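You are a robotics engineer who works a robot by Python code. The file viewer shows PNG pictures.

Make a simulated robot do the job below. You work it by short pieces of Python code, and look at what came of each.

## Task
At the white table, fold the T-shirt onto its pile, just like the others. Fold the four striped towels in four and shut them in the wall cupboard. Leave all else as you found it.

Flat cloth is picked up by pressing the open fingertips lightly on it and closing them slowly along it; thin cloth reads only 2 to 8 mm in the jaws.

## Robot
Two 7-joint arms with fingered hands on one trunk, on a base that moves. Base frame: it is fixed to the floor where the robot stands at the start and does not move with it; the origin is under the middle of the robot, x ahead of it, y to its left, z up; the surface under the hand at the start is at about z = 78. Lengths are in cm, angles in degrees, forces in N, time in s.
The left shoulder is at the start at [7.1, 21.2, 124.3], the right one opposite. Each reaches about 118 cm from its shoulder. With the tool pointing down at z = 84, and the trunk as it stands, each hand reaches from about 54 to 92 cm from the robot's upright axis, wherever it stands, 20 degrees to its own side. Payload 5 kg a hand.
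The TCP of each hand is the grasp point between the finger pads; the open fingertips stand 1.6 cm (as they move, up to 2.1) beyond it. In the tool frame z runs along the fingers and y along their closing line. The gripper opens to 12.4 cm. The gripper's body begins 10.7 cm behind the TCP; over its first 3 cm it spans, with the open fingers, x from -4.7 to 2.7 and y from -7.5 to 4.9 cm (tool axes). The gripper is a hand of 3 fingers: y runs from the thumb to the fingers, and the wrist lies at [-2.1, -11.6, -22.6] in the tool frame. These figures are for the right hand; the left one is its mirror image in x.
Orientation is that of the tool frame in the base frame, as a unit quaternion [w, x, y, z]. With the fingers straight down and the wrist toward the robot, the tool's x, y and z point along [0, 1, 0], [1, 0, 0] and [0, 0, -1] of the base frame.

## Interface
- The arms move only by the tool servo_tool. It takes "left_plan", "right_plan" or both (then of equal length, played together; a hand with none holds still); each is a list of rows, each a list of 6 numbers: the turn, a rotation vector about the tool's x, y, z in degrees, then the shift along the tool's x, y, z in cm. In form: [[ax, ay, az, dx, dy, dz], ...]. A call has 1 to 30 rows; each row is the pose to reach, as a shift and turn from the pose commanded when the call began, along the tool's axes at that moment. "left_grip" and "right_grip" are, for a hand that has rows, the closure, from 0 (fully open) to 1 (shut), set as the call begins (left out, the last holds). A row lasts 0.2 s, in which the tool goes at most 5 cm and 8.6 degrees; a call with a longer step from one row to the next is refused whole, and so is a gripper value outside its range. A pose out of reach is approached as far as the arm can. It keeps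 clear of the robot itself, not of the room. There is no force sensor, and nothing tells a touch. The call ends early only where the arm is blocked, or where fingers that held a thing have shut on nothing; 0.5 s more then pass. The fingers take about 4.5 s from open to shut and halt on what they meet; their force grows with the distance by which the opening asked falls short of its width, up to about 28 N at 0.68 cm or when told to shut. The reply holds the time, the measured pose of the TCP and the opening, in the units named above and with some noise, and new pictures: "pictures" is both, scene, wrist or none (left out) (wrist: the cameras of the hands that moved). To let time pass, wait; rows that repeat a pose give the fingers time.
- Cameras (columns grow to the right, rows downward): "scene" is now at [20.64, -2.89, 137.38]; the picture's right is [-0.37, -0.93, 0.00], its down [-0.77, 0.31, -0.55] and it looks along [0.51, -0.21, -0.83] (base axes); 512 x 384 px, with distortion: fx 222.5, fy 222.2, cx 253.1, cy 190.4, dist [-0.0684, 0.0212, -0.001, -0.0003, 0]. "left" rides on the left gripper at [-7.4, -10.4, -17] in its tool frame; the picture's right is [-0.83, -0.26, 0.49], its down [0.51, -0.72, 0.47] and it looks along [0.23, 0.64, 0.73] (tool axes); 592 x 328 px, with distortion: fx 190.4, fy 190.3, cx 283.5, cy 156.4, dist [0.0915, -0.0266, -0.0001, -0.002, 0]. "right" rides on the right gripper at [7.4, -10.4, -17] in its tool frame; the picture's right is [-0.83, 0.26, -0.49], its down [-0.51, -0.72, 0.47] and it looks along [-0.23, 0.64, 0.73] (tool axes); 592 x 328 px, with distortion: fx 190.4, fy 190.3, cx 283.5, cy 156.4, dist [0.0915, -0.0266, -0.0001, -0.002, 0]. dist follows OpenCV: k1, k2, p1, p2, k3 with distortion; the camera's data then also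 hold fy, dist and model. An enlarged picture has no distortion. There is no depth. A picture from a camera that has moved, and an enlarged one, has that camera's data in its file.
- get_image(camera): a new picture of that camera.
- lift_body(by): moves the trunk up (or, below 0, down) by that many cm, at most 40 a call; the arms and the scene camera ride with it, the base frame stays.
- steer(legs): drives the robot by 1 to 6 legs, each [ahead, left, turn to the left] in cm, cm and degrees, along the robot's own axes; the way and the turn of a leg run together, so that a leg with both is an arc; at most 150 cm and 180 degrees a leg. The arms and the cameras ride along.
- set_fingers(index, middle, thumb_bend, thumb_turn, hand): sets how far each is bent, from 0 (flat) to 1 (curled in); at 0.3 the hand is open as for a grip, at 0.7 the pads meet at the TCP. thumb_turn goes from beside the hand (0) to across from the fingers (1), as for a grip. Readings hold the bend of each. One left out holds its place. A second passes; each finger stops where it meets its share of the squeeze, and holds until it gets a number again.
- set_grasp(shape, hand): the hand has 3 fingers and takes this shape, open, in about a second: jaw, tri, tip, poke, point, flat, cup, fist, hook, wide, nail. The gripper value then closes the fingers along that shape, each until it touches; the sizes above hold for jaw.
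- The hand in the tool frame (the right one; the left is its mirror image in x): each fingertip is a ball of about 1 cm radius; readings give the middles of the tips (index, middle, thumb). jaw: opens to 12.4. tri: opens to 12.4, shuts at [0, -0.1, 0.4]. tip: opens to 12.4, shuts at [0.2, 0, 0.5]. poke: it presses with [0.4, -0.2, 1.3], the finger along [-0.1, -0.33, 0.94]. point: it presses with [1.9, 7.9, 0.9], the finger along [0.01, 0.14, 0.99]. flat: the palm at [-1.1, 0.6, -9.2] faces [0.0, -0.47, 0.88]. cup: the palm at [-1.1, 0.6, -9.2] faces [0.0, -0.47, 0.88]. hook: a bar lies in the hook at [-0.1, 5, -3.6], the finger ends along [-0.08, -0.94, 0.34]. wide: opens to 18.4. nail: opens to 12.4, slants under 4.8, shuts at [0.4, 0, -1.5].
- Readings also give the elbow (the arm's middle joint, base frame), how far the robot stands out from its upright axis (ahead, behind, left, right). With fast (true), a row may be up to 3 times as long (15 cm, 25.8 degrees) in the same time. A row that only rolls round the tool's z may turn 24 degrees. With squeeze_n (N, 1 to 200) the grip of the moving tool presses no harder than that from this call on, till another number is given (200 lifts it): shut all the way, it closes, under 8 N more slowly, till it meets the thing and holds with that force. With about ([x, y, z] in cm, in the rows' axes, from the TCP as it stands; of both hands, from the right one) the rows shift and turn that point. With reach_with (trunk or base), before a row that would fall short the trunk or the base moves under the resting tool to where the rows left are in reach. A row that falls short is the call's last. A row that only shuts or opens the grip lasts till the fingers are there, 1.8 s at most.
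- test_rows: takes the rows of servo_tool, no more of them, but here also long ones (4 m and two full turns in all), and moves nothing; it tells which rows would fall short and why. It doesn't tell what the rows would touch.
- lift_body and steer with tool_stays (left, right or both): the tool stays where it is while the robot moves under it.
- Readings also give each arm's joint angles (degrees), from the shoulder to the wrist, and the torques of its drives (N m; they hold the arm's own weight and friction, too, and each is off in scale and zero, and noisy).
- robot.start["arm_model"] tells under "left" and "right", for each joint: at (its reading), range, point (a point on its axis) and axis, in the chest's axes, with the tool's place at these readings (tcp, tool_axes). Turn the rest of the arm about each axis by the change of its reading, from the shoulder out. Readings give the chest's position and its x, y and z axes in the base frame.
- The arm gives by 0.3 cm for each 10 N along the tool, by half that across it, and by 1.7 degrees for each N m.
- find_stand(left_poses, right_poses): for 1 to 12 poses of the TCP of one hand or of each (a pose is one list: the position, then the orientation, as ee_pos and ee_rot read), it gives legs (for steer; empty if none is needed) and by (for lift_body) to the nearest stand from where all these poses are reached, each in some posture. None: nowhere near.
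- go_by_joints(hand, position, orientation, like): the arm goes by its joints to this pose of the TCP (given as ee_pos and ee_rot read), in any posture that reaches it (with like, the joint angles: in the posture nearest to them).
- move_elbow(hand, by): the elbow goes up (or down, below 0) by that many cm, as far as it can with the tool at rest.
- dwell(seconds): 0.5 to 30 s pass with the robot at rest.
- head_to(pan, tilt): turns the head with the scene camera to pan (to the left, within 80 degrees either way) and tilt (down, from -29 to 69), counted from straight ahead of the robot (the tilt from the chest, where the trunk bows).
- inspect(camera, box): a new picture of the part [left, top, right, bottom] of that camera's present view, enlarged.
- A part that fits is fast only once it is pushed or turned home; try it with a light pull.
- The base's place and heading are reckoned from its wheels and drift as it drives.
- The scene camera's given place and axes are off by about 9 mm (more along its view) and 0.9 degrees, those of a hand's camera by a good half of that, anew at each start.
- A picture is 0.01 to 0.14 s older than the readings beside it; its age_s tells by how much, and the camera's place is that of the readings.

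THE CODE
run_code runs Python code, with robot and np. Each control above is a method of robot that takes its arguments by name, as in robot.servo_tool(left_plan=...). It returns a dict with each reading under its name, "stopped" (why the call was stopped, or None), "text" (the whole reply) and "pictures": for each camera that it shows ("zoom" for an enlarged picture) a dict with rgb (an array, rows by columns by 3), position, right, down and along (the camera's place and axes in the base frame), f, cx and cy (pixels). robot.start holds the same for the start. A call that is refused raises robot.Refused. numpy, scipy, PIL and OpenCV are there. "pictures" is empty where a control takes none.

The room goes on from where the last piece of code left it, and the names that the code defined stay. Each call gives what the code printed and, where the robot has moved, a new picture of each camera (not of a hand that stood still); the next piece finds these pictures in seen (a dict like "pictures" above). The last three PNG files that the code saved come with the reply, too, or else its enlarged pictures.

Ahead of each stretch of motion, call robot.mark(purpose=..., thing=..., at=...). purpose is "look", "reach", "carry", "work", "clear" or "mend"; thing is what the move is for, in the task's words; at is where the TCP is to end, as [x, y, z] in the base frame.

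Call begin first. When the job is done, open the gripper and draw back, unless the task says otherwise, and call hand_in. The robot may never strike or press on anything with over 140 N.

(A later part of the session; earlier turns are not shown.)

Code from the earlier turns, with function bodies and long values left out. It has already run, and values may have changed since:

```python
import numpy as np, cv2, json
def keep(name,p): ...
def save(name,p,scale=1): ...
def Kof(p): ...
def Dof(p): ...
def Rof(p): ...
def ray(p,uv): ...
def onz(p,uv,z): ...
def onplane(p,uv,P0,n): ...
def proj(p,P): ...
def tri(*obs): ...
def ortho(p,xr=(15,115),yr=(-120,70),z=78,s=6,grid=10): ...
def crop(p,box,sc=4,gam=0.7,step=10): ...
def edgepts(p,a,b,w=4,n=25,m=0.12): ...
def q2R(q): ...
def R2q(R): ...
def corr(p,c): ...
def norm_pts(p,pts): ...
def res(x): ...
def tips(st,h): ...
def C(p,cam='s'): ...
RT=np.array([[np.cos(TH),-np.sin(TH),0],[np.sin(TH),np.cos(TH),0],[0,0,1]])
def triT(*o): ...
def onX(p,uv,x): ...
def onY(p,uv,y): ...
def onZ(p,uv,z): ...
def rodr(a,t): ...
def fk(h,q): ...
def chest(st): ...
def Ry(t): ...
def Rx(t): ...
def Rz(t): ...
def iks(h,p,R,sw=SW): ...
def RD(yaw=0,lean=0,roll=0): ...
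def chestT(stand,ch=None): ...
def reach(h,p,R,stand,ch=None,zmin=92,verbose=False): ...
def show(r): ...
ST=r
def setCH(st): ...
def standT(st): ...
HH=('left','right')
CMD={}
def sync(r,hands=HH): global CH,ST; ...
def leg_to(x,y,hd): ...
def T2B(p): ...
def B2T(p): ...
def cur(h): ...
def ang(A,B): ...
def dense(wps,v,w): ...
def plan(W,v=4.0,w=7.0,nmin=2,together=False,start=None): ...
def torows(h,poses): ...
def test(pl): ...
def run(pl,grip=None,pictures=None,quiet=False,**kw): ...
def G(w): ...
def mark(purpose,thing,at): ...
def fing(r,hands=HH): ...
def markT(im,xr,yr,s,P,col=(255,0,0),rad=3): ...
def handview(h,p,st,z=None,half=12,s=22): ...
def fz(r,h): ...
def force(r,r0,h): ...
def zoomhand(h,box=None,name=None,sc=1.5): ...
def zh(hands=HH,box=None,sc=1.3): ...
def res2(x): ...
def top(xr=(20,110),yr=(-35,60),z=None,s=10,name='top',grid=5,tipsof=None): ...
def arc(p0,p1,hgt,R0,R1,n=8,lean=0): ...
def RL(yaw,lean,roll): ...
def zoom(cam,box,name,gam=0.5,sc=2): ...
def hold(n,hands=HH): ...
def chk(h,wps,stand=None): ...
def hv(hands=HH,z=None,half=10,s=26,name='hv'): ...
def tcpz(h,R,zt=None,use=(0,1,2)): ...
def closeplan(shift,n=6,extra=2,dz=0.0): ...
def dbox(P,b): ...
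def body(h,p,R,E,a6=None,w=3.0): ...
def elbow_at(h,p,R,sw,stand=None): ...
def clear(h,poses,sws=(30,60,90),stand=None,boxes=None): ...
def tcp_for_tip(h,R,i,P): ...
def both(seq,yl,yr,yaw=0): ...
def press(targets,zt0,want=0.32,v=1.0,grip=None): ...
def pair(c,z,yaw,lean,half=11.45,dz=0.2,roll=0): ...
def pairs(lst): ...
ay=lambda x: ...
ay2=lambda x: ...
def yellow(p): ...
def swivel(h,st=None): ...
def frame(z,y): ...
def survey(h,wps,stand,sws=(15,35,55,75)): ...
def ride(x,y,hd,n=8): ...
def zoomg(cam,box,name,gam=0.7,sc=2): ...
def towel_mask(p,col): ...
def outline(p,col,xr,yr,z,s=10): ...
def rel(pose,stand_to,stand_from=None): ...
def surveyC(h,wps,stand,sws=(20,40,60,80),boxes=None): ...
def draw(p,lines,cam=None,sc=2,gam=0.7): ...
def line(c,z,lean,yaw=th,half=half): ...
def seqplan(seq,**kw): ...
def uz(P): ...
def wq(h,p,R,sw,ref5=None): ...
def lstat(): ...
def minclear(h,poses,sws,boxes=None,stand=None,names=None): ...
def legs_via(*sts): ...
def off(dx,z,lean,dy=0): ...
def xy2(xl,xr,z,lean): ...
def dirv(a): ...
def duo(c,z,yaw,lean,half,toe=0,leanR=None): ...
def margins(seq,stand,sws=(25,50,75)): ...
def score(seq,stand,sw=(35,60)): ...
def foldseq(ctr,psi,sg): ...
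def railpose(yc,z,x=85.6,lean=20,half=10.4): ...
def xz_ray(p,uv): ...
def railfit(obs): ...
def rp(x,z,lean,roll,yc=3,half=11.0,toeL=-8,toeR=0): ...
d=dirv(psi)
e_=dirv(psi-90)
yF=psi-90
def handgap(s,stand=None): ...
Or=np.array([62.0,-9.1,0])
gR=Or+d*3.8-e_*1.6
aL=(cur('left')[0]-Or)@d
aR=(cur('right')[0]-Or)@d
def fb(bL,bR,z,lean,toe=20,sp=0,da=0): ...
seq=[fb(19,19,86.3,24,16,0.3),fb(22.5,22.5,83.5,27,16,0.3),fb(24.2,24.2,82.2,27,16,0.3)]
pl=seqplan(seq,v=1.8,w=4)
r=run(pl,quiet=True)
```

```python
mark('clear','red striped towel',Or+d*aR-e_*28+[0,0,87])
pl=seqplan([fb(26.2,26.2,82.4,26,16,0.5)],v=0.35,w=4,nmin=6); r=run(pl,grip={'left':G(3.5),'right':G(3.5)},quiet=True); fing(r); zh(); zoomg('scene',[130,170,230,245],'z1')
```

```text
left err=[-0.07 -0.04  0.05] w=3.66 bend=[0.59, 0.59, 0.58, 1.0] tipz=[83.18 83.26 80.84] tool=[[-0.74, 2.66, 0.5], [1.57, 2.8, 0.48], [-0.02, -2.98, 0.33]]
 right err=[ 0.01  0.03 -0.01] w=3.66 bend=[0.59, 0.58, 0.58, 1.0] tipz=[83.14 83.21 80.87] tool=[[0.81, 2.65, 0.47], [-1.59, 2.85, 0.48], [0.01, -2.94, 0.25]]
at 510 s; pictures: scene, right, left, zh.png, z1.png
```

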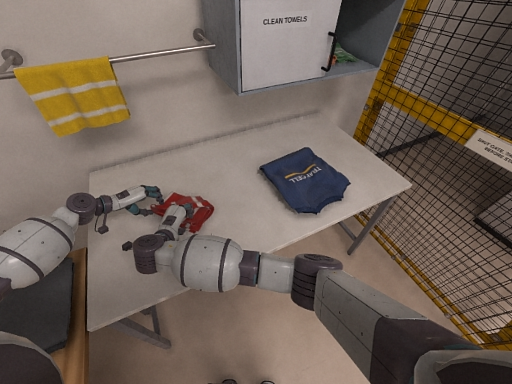

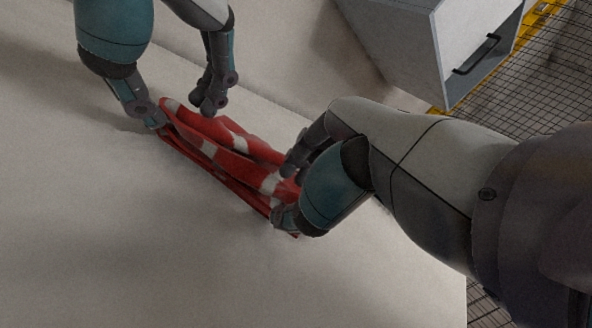

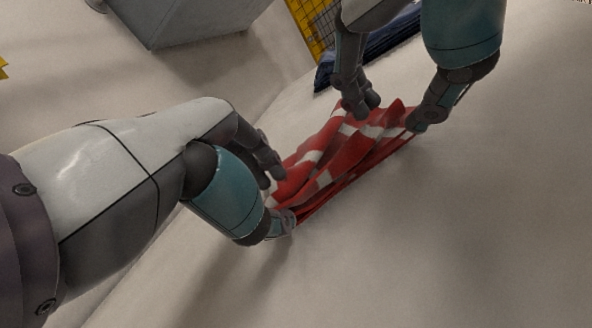

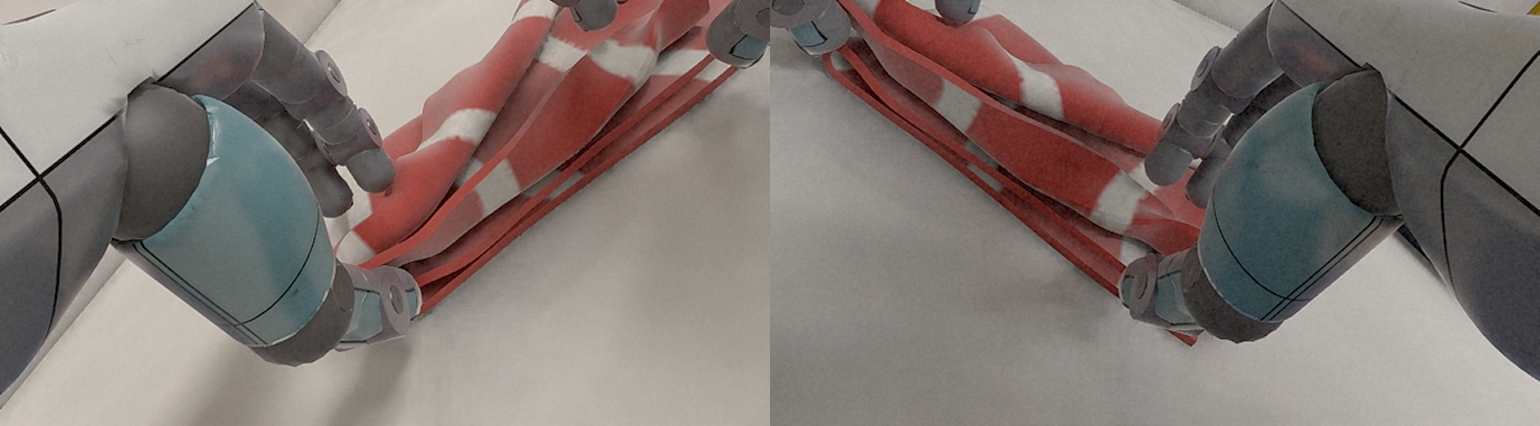

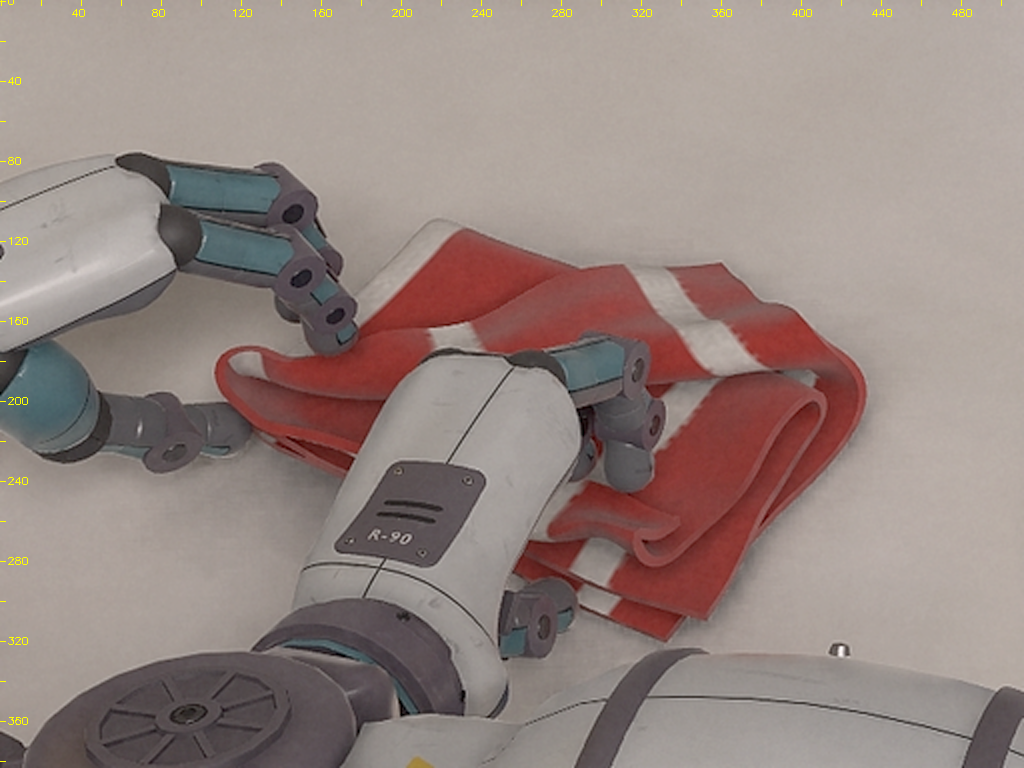

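```python
pl=plan({'left':[fb(27.5,27.5,87,26,16,0.8)['left'],(np.array([55,36,95.]),RD(-45,28))],'right':[fb(27.5,27.5,87,24,18,0.8)['right'],(np.array([42,-4,93.]),RD(0,20))]},v=3,w=6,together=True)
r=run(pl); S9=top(xr=(38,78),yr=(-8,32),s=22,z=79.5); zoomg('scene',[145,178,225,242],'z1'); zoomg('right',[60,60,300,240],'z2')
```

```text
t=513.4 stopped=None base=[-8.98, 20.79, -44.4] chest=[-9.36, 21.57, 137.55] bow=8.6 travel=[-55.6, 0.8]
 left: T[54.86 35.92 95.02] w=3.63 elbowT[ 15.  80. 131.] q=[-52.0, 80.3, 27.0, 114.9, 127.2, 5.9, -55.2] tq=[10.22, 20.46, 15.99, 8.58, -0.01, 0.85, 0.28]
 right: T[41.91 -4.01 92.93] w=3.66 elbowT[ -7. -39. 112.] q=[59.2, 35.8, -81.5, 117.4, 5.0, -59.1, 66.1] tq=[29.1, 2.62, 16.14, 10.41, -1.08, 0.3, 0.05]
at 513 s; pictures: scene, right, left, top.png, z1.png, z2.png
```

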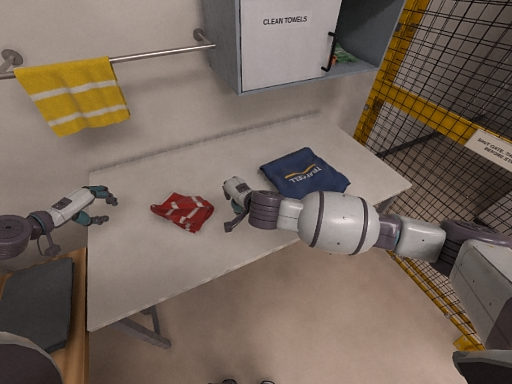

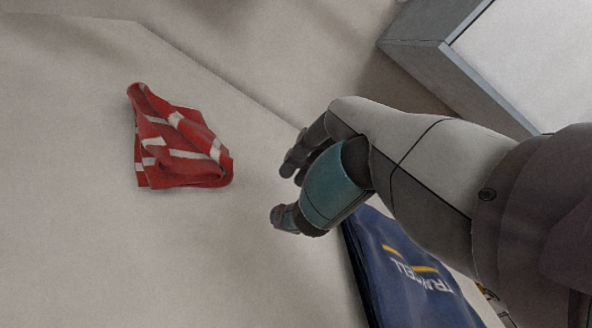

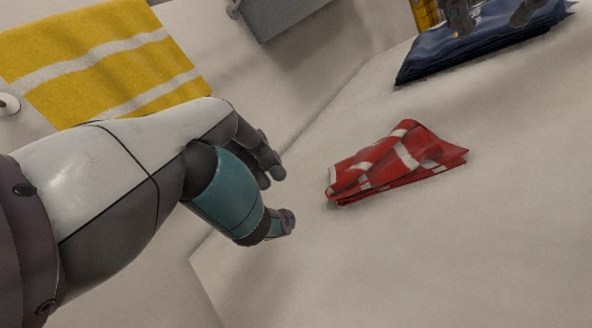

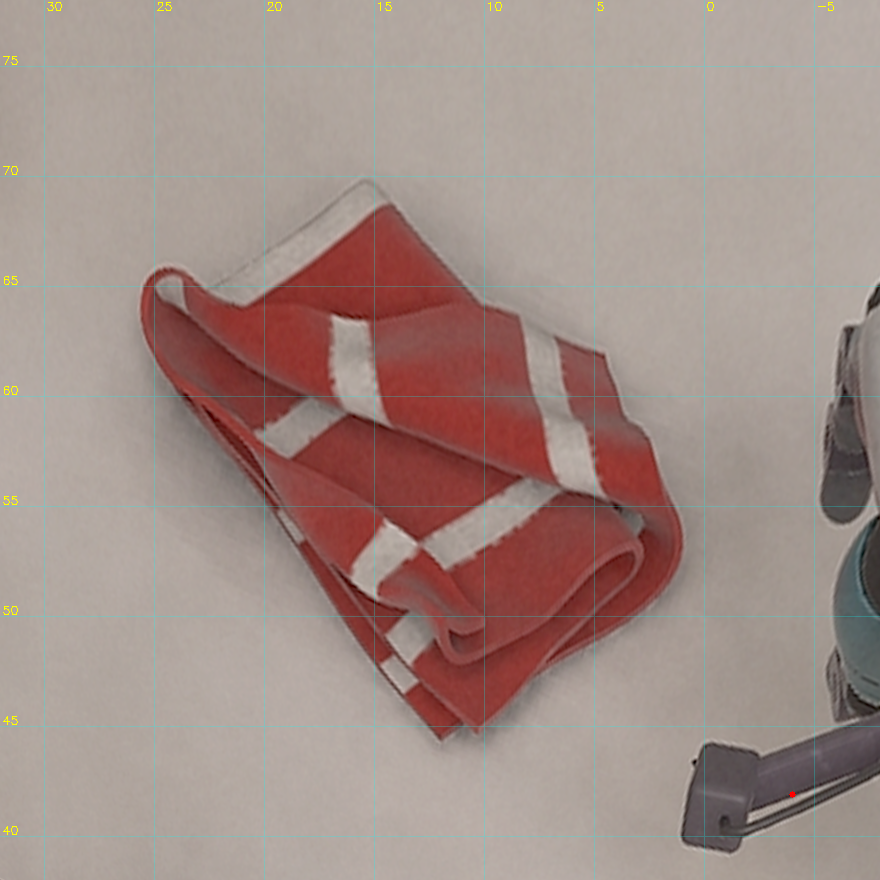

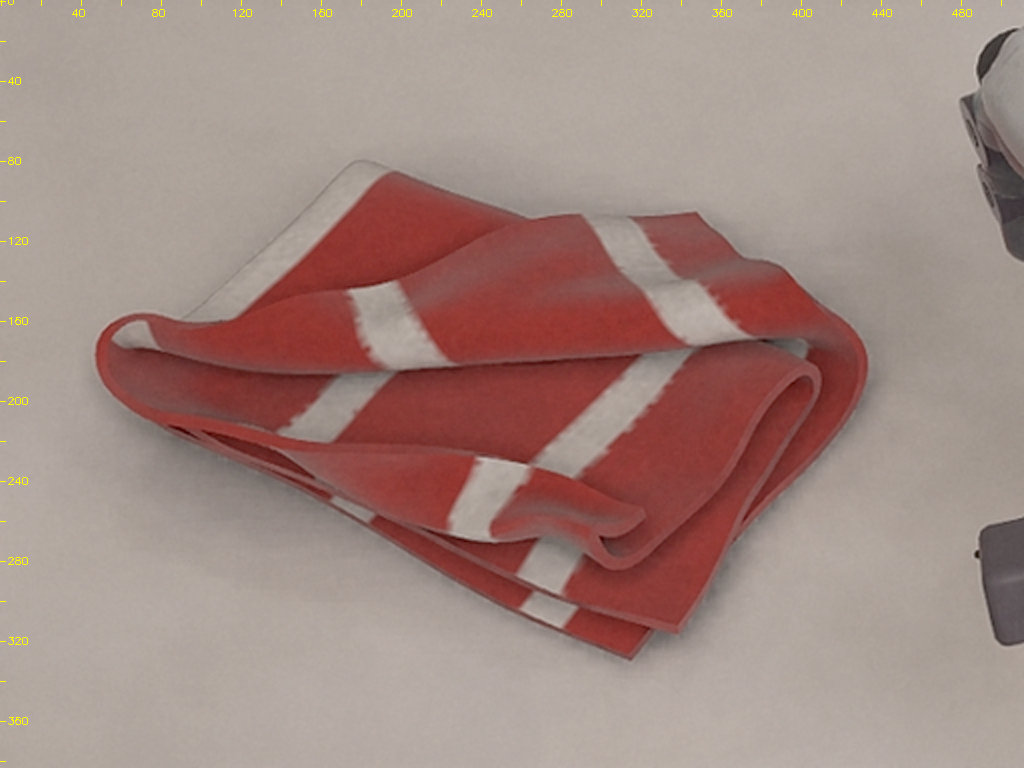

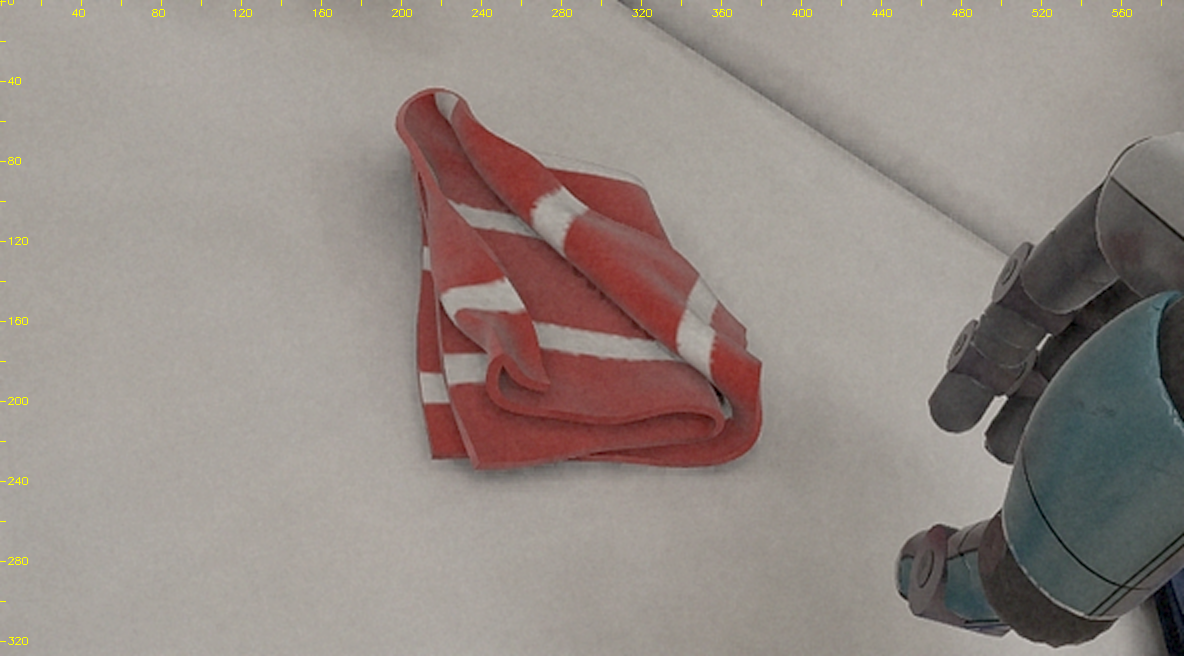

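```python
A_=C(robot.inspect(camera='scene',box=[145,178,225,242])['pictures']['zoom']); B_=C(robot.inspect(camera='right',box=[60,60,300,240])['pictures']['zoom'],'right')
def ab(P): P=np.array(P); return f"a={(P-Or)@d:.1f} b={-(P-Or)@e_:.1f} z={P[2]:.1f}"
for nm,u1,u2 in [('flap corner',(349,106),(373,165)),('flap hem kink',(390,133),(381,181)),('lip tip',(321,256),(274,193)),('lip crease',(308,283),(244,190)),('inner near corner',(340,316),(238,234)),('outer near corner',(316,329),(215,229)),('inner fold end',(409,192),(361,212)),('outer fold end',(433,182),(380,212)),('top fold corner',(62,160),(210,46)),('far fold corner',(180,80),(320,86)),('lip stripe top',(252,230),(252,141)),('flap stripe base',(358,170),(348,186))]:
    P,e=triT((A_,u1),(B_,u2)); print(nm,P,ab(P),e)
zoomg('left',[310,105,485,220],'z1')
```

```text
flap corner [62.7  4.2 78.6] a=8.4 b=10.3 z=78.6 [0.13, 0.13]
flap hem kink [55.6  2.7 82.5] a=1.8 b=13.3 z=82.5 [0.19, 0.19]
lip tip [49.   9.9 80.7] a=0.7 b=23.0 z=80.7 [0.22, 0.22]
lip crease [46.3 11.3 82.3] a=-0.7 b=25.7 z=82.3 [0.3, 0.3]
inner near corner [45.3 10.2 78.9] a=-2.2 b=25.4 z=78.9 [0.2, 0.2]
outer near corner [45.5 11.9 78.1] a=-1.0 b=26.7 z=78.1 [0.15, 0.15]
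inner fold end [50.3  3.  82.2] a=-2.4 b=16.7 z=82.2 [0.28, 0.28]
outer fold end [47.6  1.8 85.8] a=-5.2 b=17.3 z=85.8 [0.24, 0.24]
top fold corner [62.2 24.1 82.6] a=19.7 b=26.7 z=82.6 [0.43, 0.43]
far fold corner [68.2 14.9 81.2] a=19.1 b=15.8 z=81.2 [0.24, 0.24]
lip stripe top [51.1 13.6 83. ] a=4.5 b=24.8 z=83.0 [0.09, 0.09]
flap stripe base [56.   5.4 79.3] a=3.7 b=15.3 z=79.3 [0.25, 0.25]
at 513 s; pictures: z1.png
```

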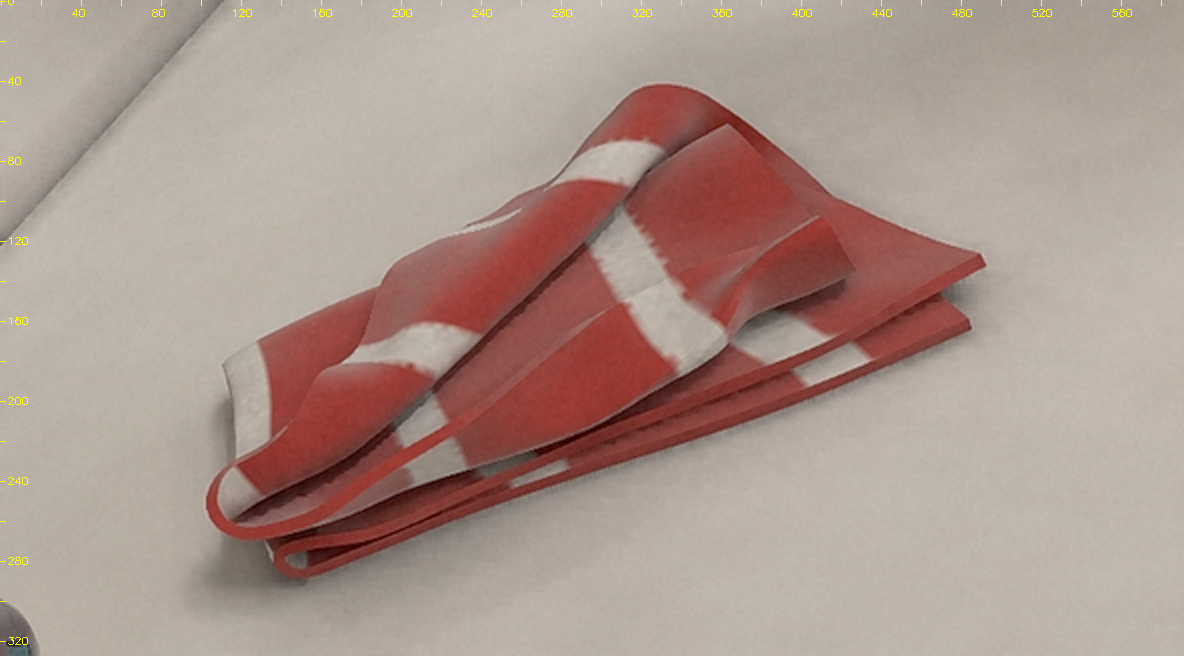

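```python
C_=C(robot.inspect(camera='left',box=[310,105,485,220])['pictures']['zoom'],'left')
for nm,u1,u2 in [('lip tip',(321,256),(410,108)),('lip crease',(308,283),(427,134)),('inner near corner',(340,316),(492,130)),('inner fold end',(409,186),(364,62)),('outer fold',(425,165),(345,45)),('top fold corner',(50,178),(120,265)),('lip stripe top',(252,230),(322,146)),('flap stripe base',(358,170),(322,84)),('flap s2 base',(205,183),(228,182)),('far fold corner',(180,80),(112,182))]:
    P,e=triT((A_,u1),(C_,u2)); print(nm,P,ab(P),e)
for z in (78.5,80,81,82): print(z,ab(onZ(A_,(349,106),z)),ab(onZ(B_,(373,165),z)), ab(onZ(A_,(304,108),z)))
```

```text
lip tip [48.9 10.  80.7] a=0.6 b=23.2 z=80.7 [0.06, 0.06]
lip crease [48.  11.4 79.6] a=0.7 b=24.8 z=79.6 [0.11, 0.11]
inner near corner [45.4 10.2 78.6] a=-2.1 b=25.4 z=78.6 [0.16, 0.16]
inner fold end [53.   2.8 79.8] a=-0.3 b=14.9 z=79.8 [0.33, 0.33]
outer fold [54.2  1.2 80.4] a=-0.3 b=12.9 z=80.4 [0.63, 0.63]
top fold corner [62.4 25.1 81.2] a=20.4 b=27.4 z=81.2 [0.24, 0.24]
lip stripe top [52.7 13.6 81. ] a=5.8 b=23.8 z=81.0 [0.1, 0.1]
flap stripe base [55.1  5.7 80.4] a=3.1 b=16.0 z=80.4 [0.1, 0.1]
flap s2 base [58.8 15.7 79.9] a=12.0 b=21.9 z=79.9 [0.03, 0.03]
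far fold corner [69.8 15.2 79.5] a=20.6 b=15.1 z=79.5 [0.1, 0.1]
78.5 a=8.5 b=10.5 z=78.5 a=8.5 b=10.2 z=78.5 a=11.3 b=12.2 z=78.5
80 a=7.5 b=11.4 z=80.0 a=6.8 b=11.4 z=80.0 a=10.2 b=13.1 z=80.0
81 a=6.8 b=12.0 z=81.0 a=5.7 b=12.1 z=81.0 a=9.5 b=13.7 z=81.0
82 a=6.1 b=12.6 z=82.0 a=4.6 b=12.9 z=82.0 a=8.8 b=14.3 z=82.0
at 513 s; pictures: 728_zoom.png
```

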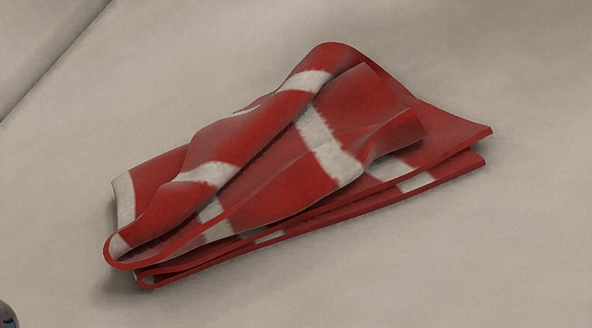

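```python
def gbj(h,p,R,sw=40):
    q=wq(h,p,R,sw)[0]; print('like',q.round(0))
    r=robot.go_by_joints(hand=h,position=[float(x) for x in T2B(np.array(p,float))],orientation=[float(x) for x in R2q(RT@R)],like=[float(x) for x in q]); sync(r,[h]); return r
mark('clear','left hand',(52,34,97))
r=gbj('left',(52,34,97),RD(-25,30),35); show(r)
def AB(a,b,z): return Or+d*a-e_*b+np.array([0,0,z])
Rs=RD(-42,-11); fmid=np.array([-0.35,3.3,0.5])
def at_f(P,R): return P-R@fmid
sw_=[(at_f(AB(3.3,20.3,83.5),Rs),Rs),(at_f(AB(3.3,20.3,80.55),Rs),Rs),(at_f(AB(3.3,29.5,80.5),Rs),Rs)]
margins([{'right':s} for s in sw_],standT(ST))
```

```text
like [ -4.   9.  33. 128.  38. -57. -20.]
t=517.2 stopped=None base=[-8.98, 20.79, -44.4] chest=[-9.35, 21.53, 137.52] bow=8.7 travel=[-55.6, 0.8]
 left: T[51.93 33.99 96.94] w=3.63 elbowT[-5. 63. 98.] q=[-15.1, 28.3, 23.7, 128.5, 31.7, -43.5, 5.0] tq=[4.36, 22.25, 9.92, 17.71, -0.04, 1.73, 0.33]
 right: T[41.93 -3.95 92.95] w=3.66 elbowT[ -6. -39. 112.] q=[59.3, 35.8, -81.5, 117.5, 5.0, -59.2, 66.1] tq=[28.36, 2.97, 15.54, 10.2, -1.11, 0.37, -0.08]
   r:18/24/23 q6=-91
   r:20/23/22 q6=-88
   r:16/20/17 q6=-92
at 517 s; pictures: scene, left
```

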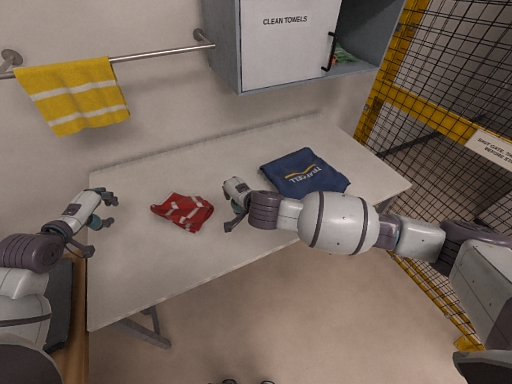

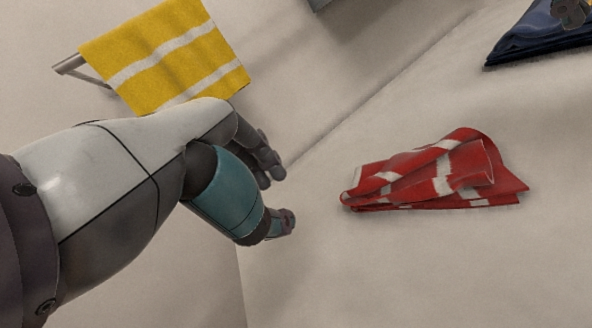

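```python
import inspect as _i
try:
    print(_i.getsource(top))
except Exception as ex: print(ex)
r=robot.get_image(camera='scene'); print(r['text'][:3000])
p=top((30,90),(-20,40),z=80,s=16,name='top')
print(type(p))
```

```text
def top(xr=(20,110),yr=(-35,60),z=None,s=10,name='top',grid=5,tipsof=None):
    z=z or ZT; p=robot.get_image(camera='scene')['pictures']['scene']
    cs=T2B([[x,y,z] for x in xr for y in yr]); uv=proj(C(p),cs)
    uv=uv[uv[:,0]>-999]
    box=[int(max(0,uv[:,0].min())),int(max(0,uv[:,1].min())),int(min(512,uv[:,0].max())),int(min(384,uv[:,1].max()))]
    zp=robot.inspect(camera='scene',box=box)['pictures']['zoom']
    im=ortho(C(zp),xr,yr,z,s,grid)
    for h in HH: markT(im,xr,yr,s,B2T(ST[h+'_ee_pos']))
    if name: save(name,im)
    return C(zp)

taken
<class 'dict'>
at 517 s; pictures: top.png
```

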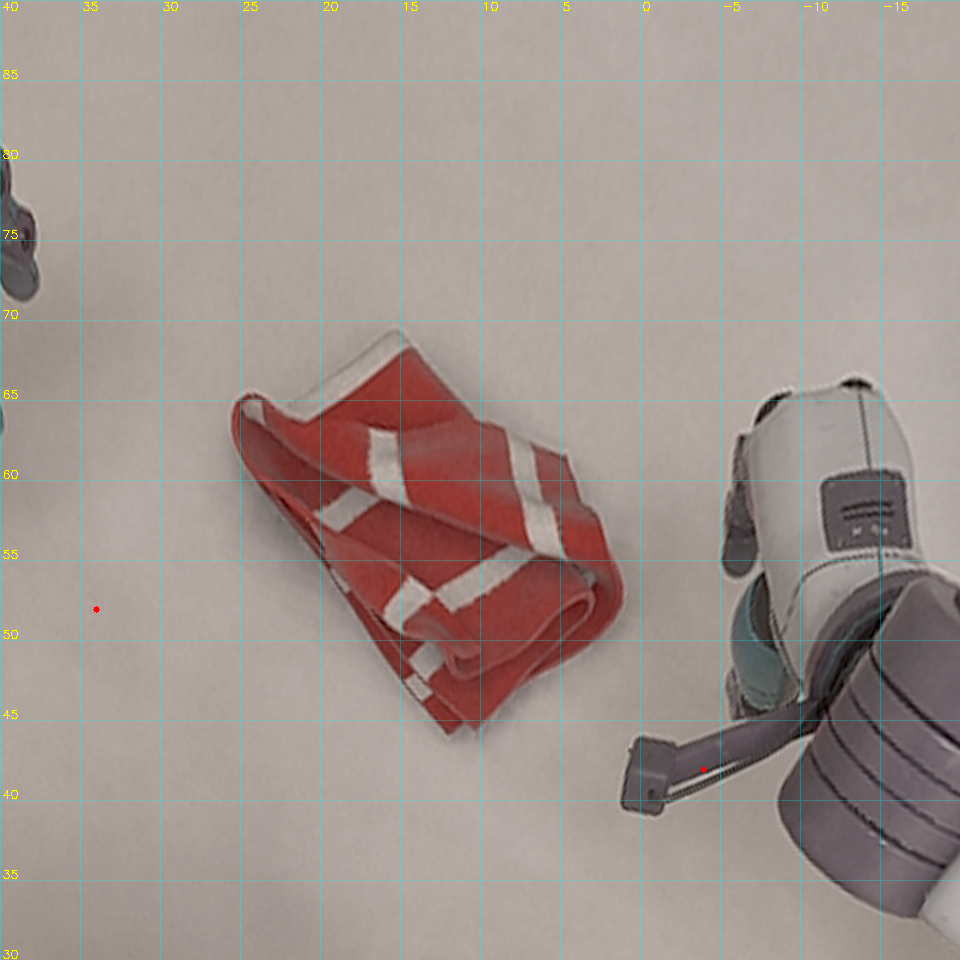

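```python
pr=robot.get_image(camera='right')['pictures']['right']; pl_=robot.get_image(camera='left')['pictures']['left']
save('rl',np.vstack([cv2.resize(pr['rgb'],None,fx=2,fy=2),cv2.resize(pl_['rgb'],None,fx=2,fy=2)]))
print(ST['text'])
```

```text
t: 517.2
left_ee_pos: [59.51, 17.63, 96.94]
left_ee_rot: [0.236, 0.881, 0.395, 0.107]
left_width: 3.63
left_shape: jaw
left_bend: [0.59, 0.59, 0.58, 1.0]
left_fingertips: [[-0.74, 2.66, 0.5], [1.57, 2.7, 0.61], [-0.02, -2.98, 0.33]]
left_joint angles: [-15.1, 28.3, 23.7, 128.5, 31.7, -43.5, 5.0]
left_joint torques: [4.36, 22.25, 9.92, 17.71, -0.04, 1.73, 0.33]
left_elbow: [13.72, 62.09, 97.99]
right_ee_pos: [39.03, -15.83, 92.95]
right_ee_rot: [0.139, 0.792, 0.586, 0.104]
right_width: 3.66
right_shape: jaw
right_bend: [0.59, 0.58, 0.58, 1.0]
right_fingertips: [[0.81, 2.65, 0.47], [-1.59, 2.85, 0.48], [0.01, -2.94, 0.25]]
right_joint angles: [59.3, 35.8, -81.5, 117.5, 5.0, -59.2, 66.1]
right_joint torques: [28.36, 2.97, 15.54, 10.2, -1.11, 0.37, -0.08]
right_elbow: [-17.28, -35.2, 111.69]
trunk travel left (down, up): [-55.6, 0.8]
robot x, y, heading: [-8.98, 20.79, -44.4]
stands out: [66.0, 26.0, 55.0, 54.0]
chest position: [-9.35, 21.53, 137.52]
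chest axes: [[0.708, -0.6897, -0.1516], [0.6978, 0.7163, 0.0001], [0.1086, -0.1059, 0.9884]]
head pan, tilt: [0.0, 47.9]
at 517 s; pictures: rl.png
```

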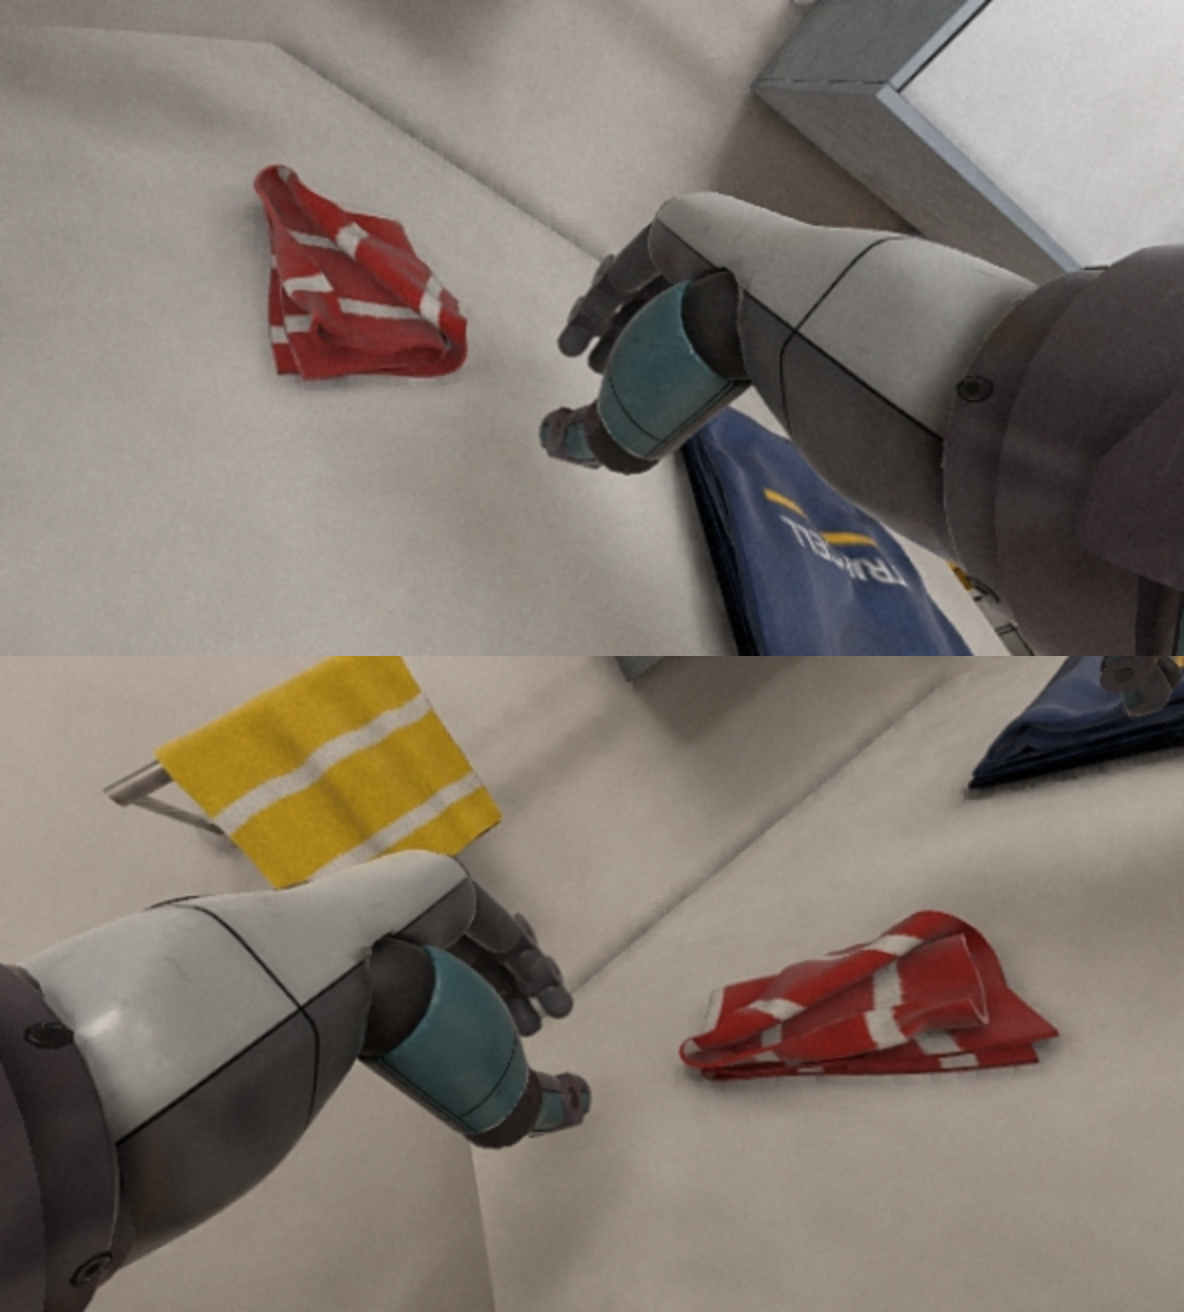

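```python
Rs=sw_[0][1]
up=(sw_[2][0]+np.array([0,0,4.5])+(-e_)*0.5,Rs)
pl=plan({'right':[(np.array([48.5,7.5,90]),RD(-30,0)),sw_[0],sw_[1]]},v=3.5)
t=test(pl); assert 'every row' in t['text']
mark('mend','red towel',sw_[2][0])
r=run(pl,grip={'right':G(4.6)},quiet=True); fing(r,['right']); print(swivel('right'))
for tp in B2T(tips(r,'right')): print(ab(tp))
zh(['right'])
```

```text
10 rows; every row is in reach
right fingertips at the last pose, as now bent (base frame): [[53.9, -5.1, 80.7], [51.8, -6.5, 80.7], [50.3, -0.9, 82.0]]
 right err=[-0.05  0.05  0.04] w=4.47 bend=[0.56, 0.55, 0.57, 1.0] tipz=[80.63 80.66 82.08] tool=[[0.78, 3.22, 0.48], [-1.6, 3.28, 0.43], [-0.02, -3.46, 0.29]]
34.0
a=4.4 b=20.7 z=80.6
a=2.1 b=20.1 z=80.7
a=2.2 b=26.9 z=82.1
at 520 s; pictures: scene, right, zh.png
```

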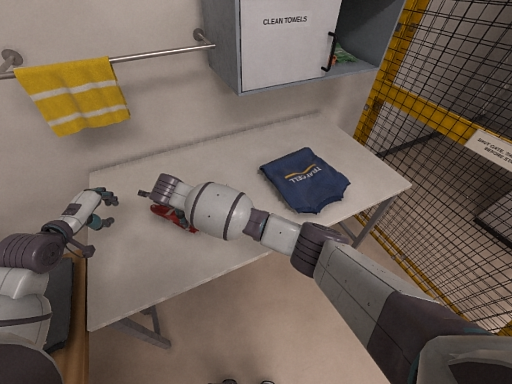

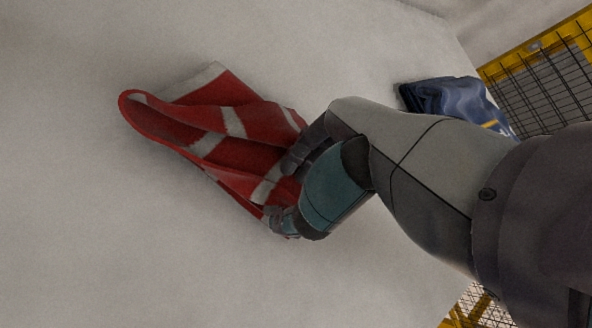

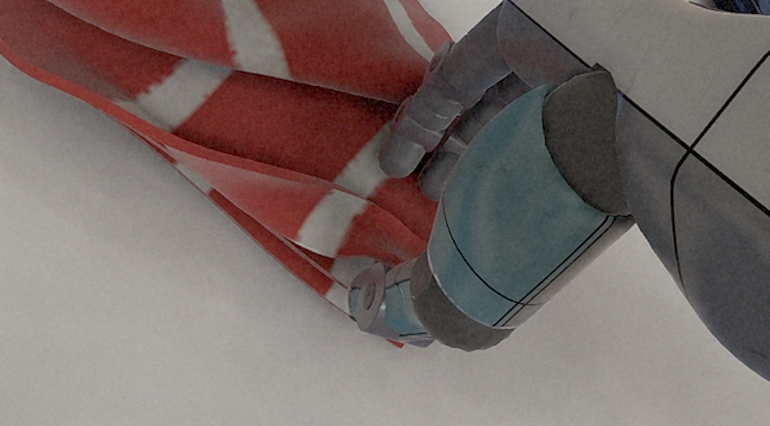

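```python
p1=sw_[2][0]
pl=plan({'right':[(p1+np.array([0,0,-0.05]),Rs),(p1-e_*1.0+np.array([0,0,1.5]),Rs),(p1-e_*0.5+np.array([0,0,6]),RD(-35,-5))]},v=1.3)
t=test(pl); assert 'every row' in t['text']
r=run(pl,quiet=True); fing(r,['right'])
pl_=robot.get_image(camera='left')['pictures']['left']
zoomg('left',[320,100,560,240],'zl',sc=1.5)
zh(['right'])
```

```text
13 rows; every row is in reach
right fingertips at the last pose, as now bent (base frame): [[51.2, 3.8, 86.9], [49.4, 2.3, 86.9], [46.5, 8.5, 87.6]]
 right err=[-0.13  0.07 -0.05] w=4.68 bend=[0.55, 0.55, 0.55, 1.0] tipz=[86.83 86.86 87.57] tool=[[0.88, 3.26, 0.47], [-1.6, 3.28, 0.43], [-0.02, -3.46, 0.29]]
at 523 s; pictures: scene, right, zl.png, zh.png
```

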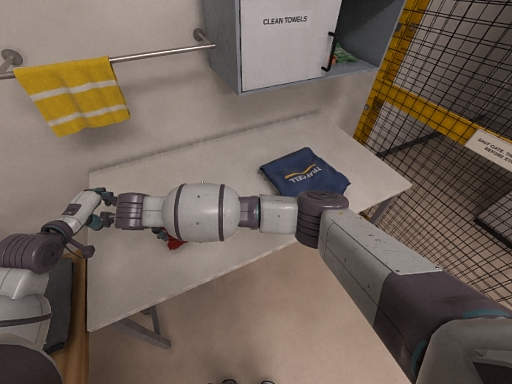

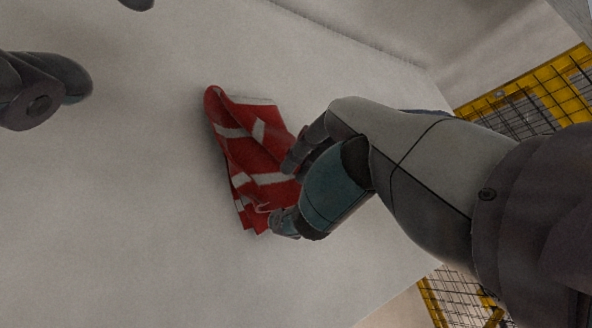

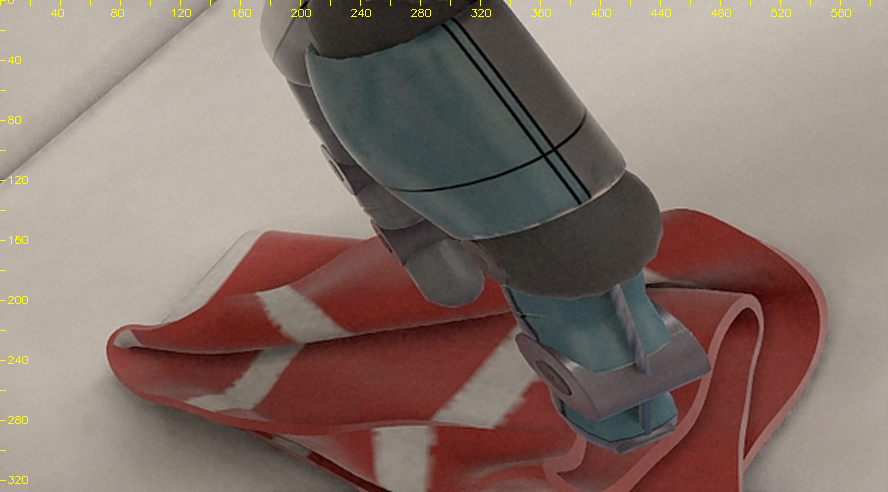

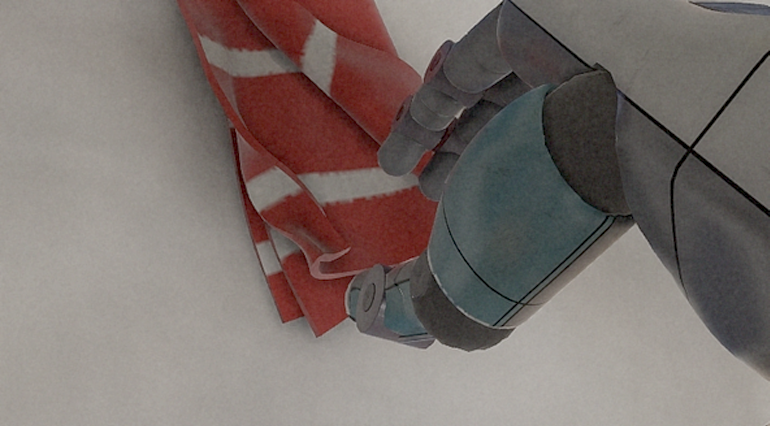

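```python
cor=np.array([62.6,4.4,0]); Rc=RD(-22,1.5)
hov=cor+dirv(158)*0.2+np.array([0,0,84.0])
pl=plan({'right':[(np.array([54,12,88.5]),RD(-28,-2)),(hov,Rc)]},v=3.5)
t=test(pl); assert 'every row' in t['text']
mark('mend','red towel',cor+np.array([0,0,79.8]))
r=run(pl,grip={'right':G(3.2)},quiet=True); fing(r,['right']); print(swivel('right'))
zh(['right']); zoomg('left',[320,100,560,240],'zl',sc=1.5); hv(['right'],z=78.9,half=8,s=40)
```

```text
8 rows; every row is in reach
right fingertips at the last pose, as now bent (base frame): [[64.1, -15.0, 83.6], [62.6, -16.9, 83.6], [58.4, -11.5, 83.6]]
 right err=[-0.06  0.08  0.04] w=3.12 bend=[0.59, 0.6, 0.59, 1.0] tipz=[83.52 83.63 83.73] tool=[[0.77, 2.49, 0.58], [-1.51, 2.51, 0.46], [0.02, -2.75, 0.25]]
62.0
at 525 s; pictures: scene, right, zh.png, zl.png, hv.png
```

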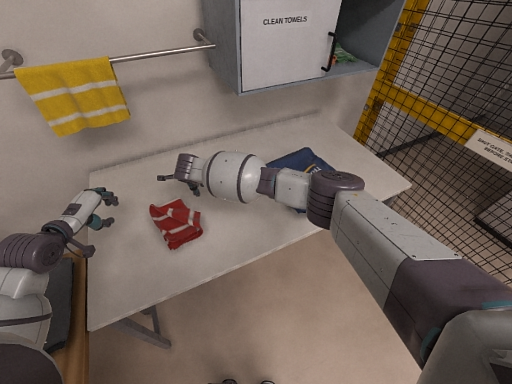

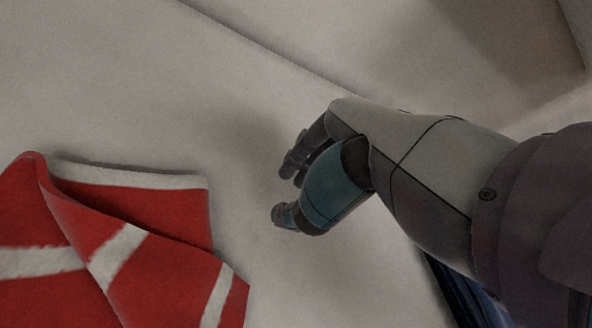

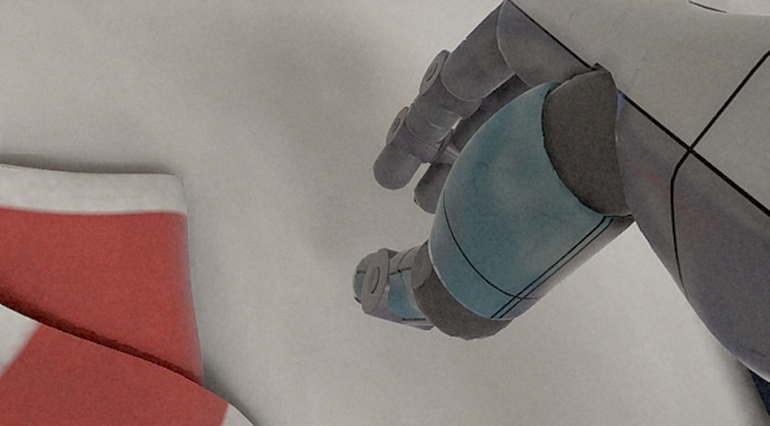

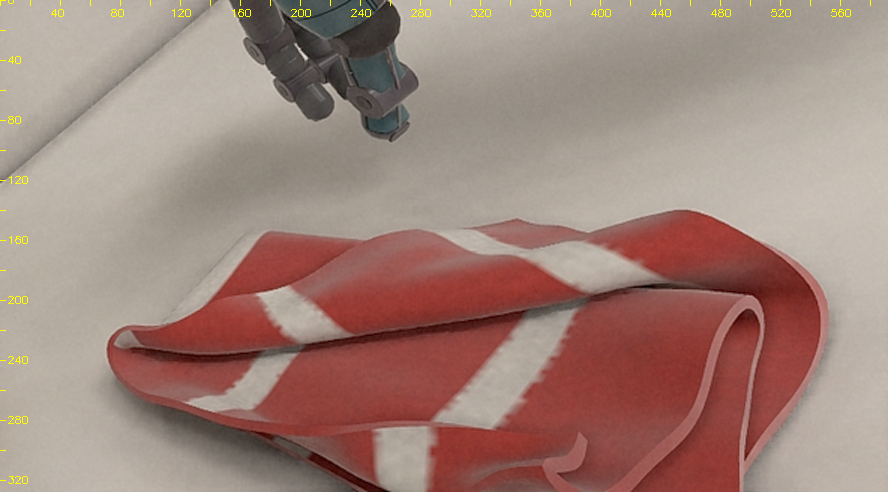

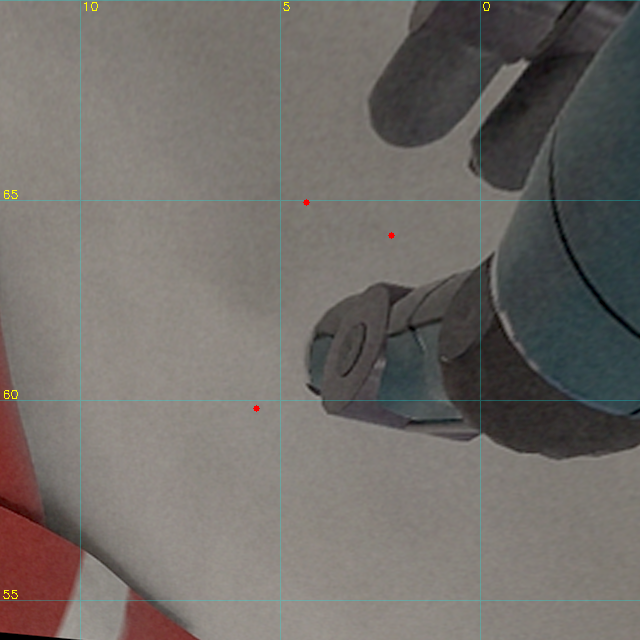

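```python
cs=top((30,75),(-5,40),z=79,s=20,name='top')
cr=zoomg('right',[60,140,300,328],'zr',sc=1.8)
cl=zoomg('left',[320,140,580,290],'zl',sc=1.8)
```

```text
at 525 s; pictures: top.png, zr.png, zl.png
```

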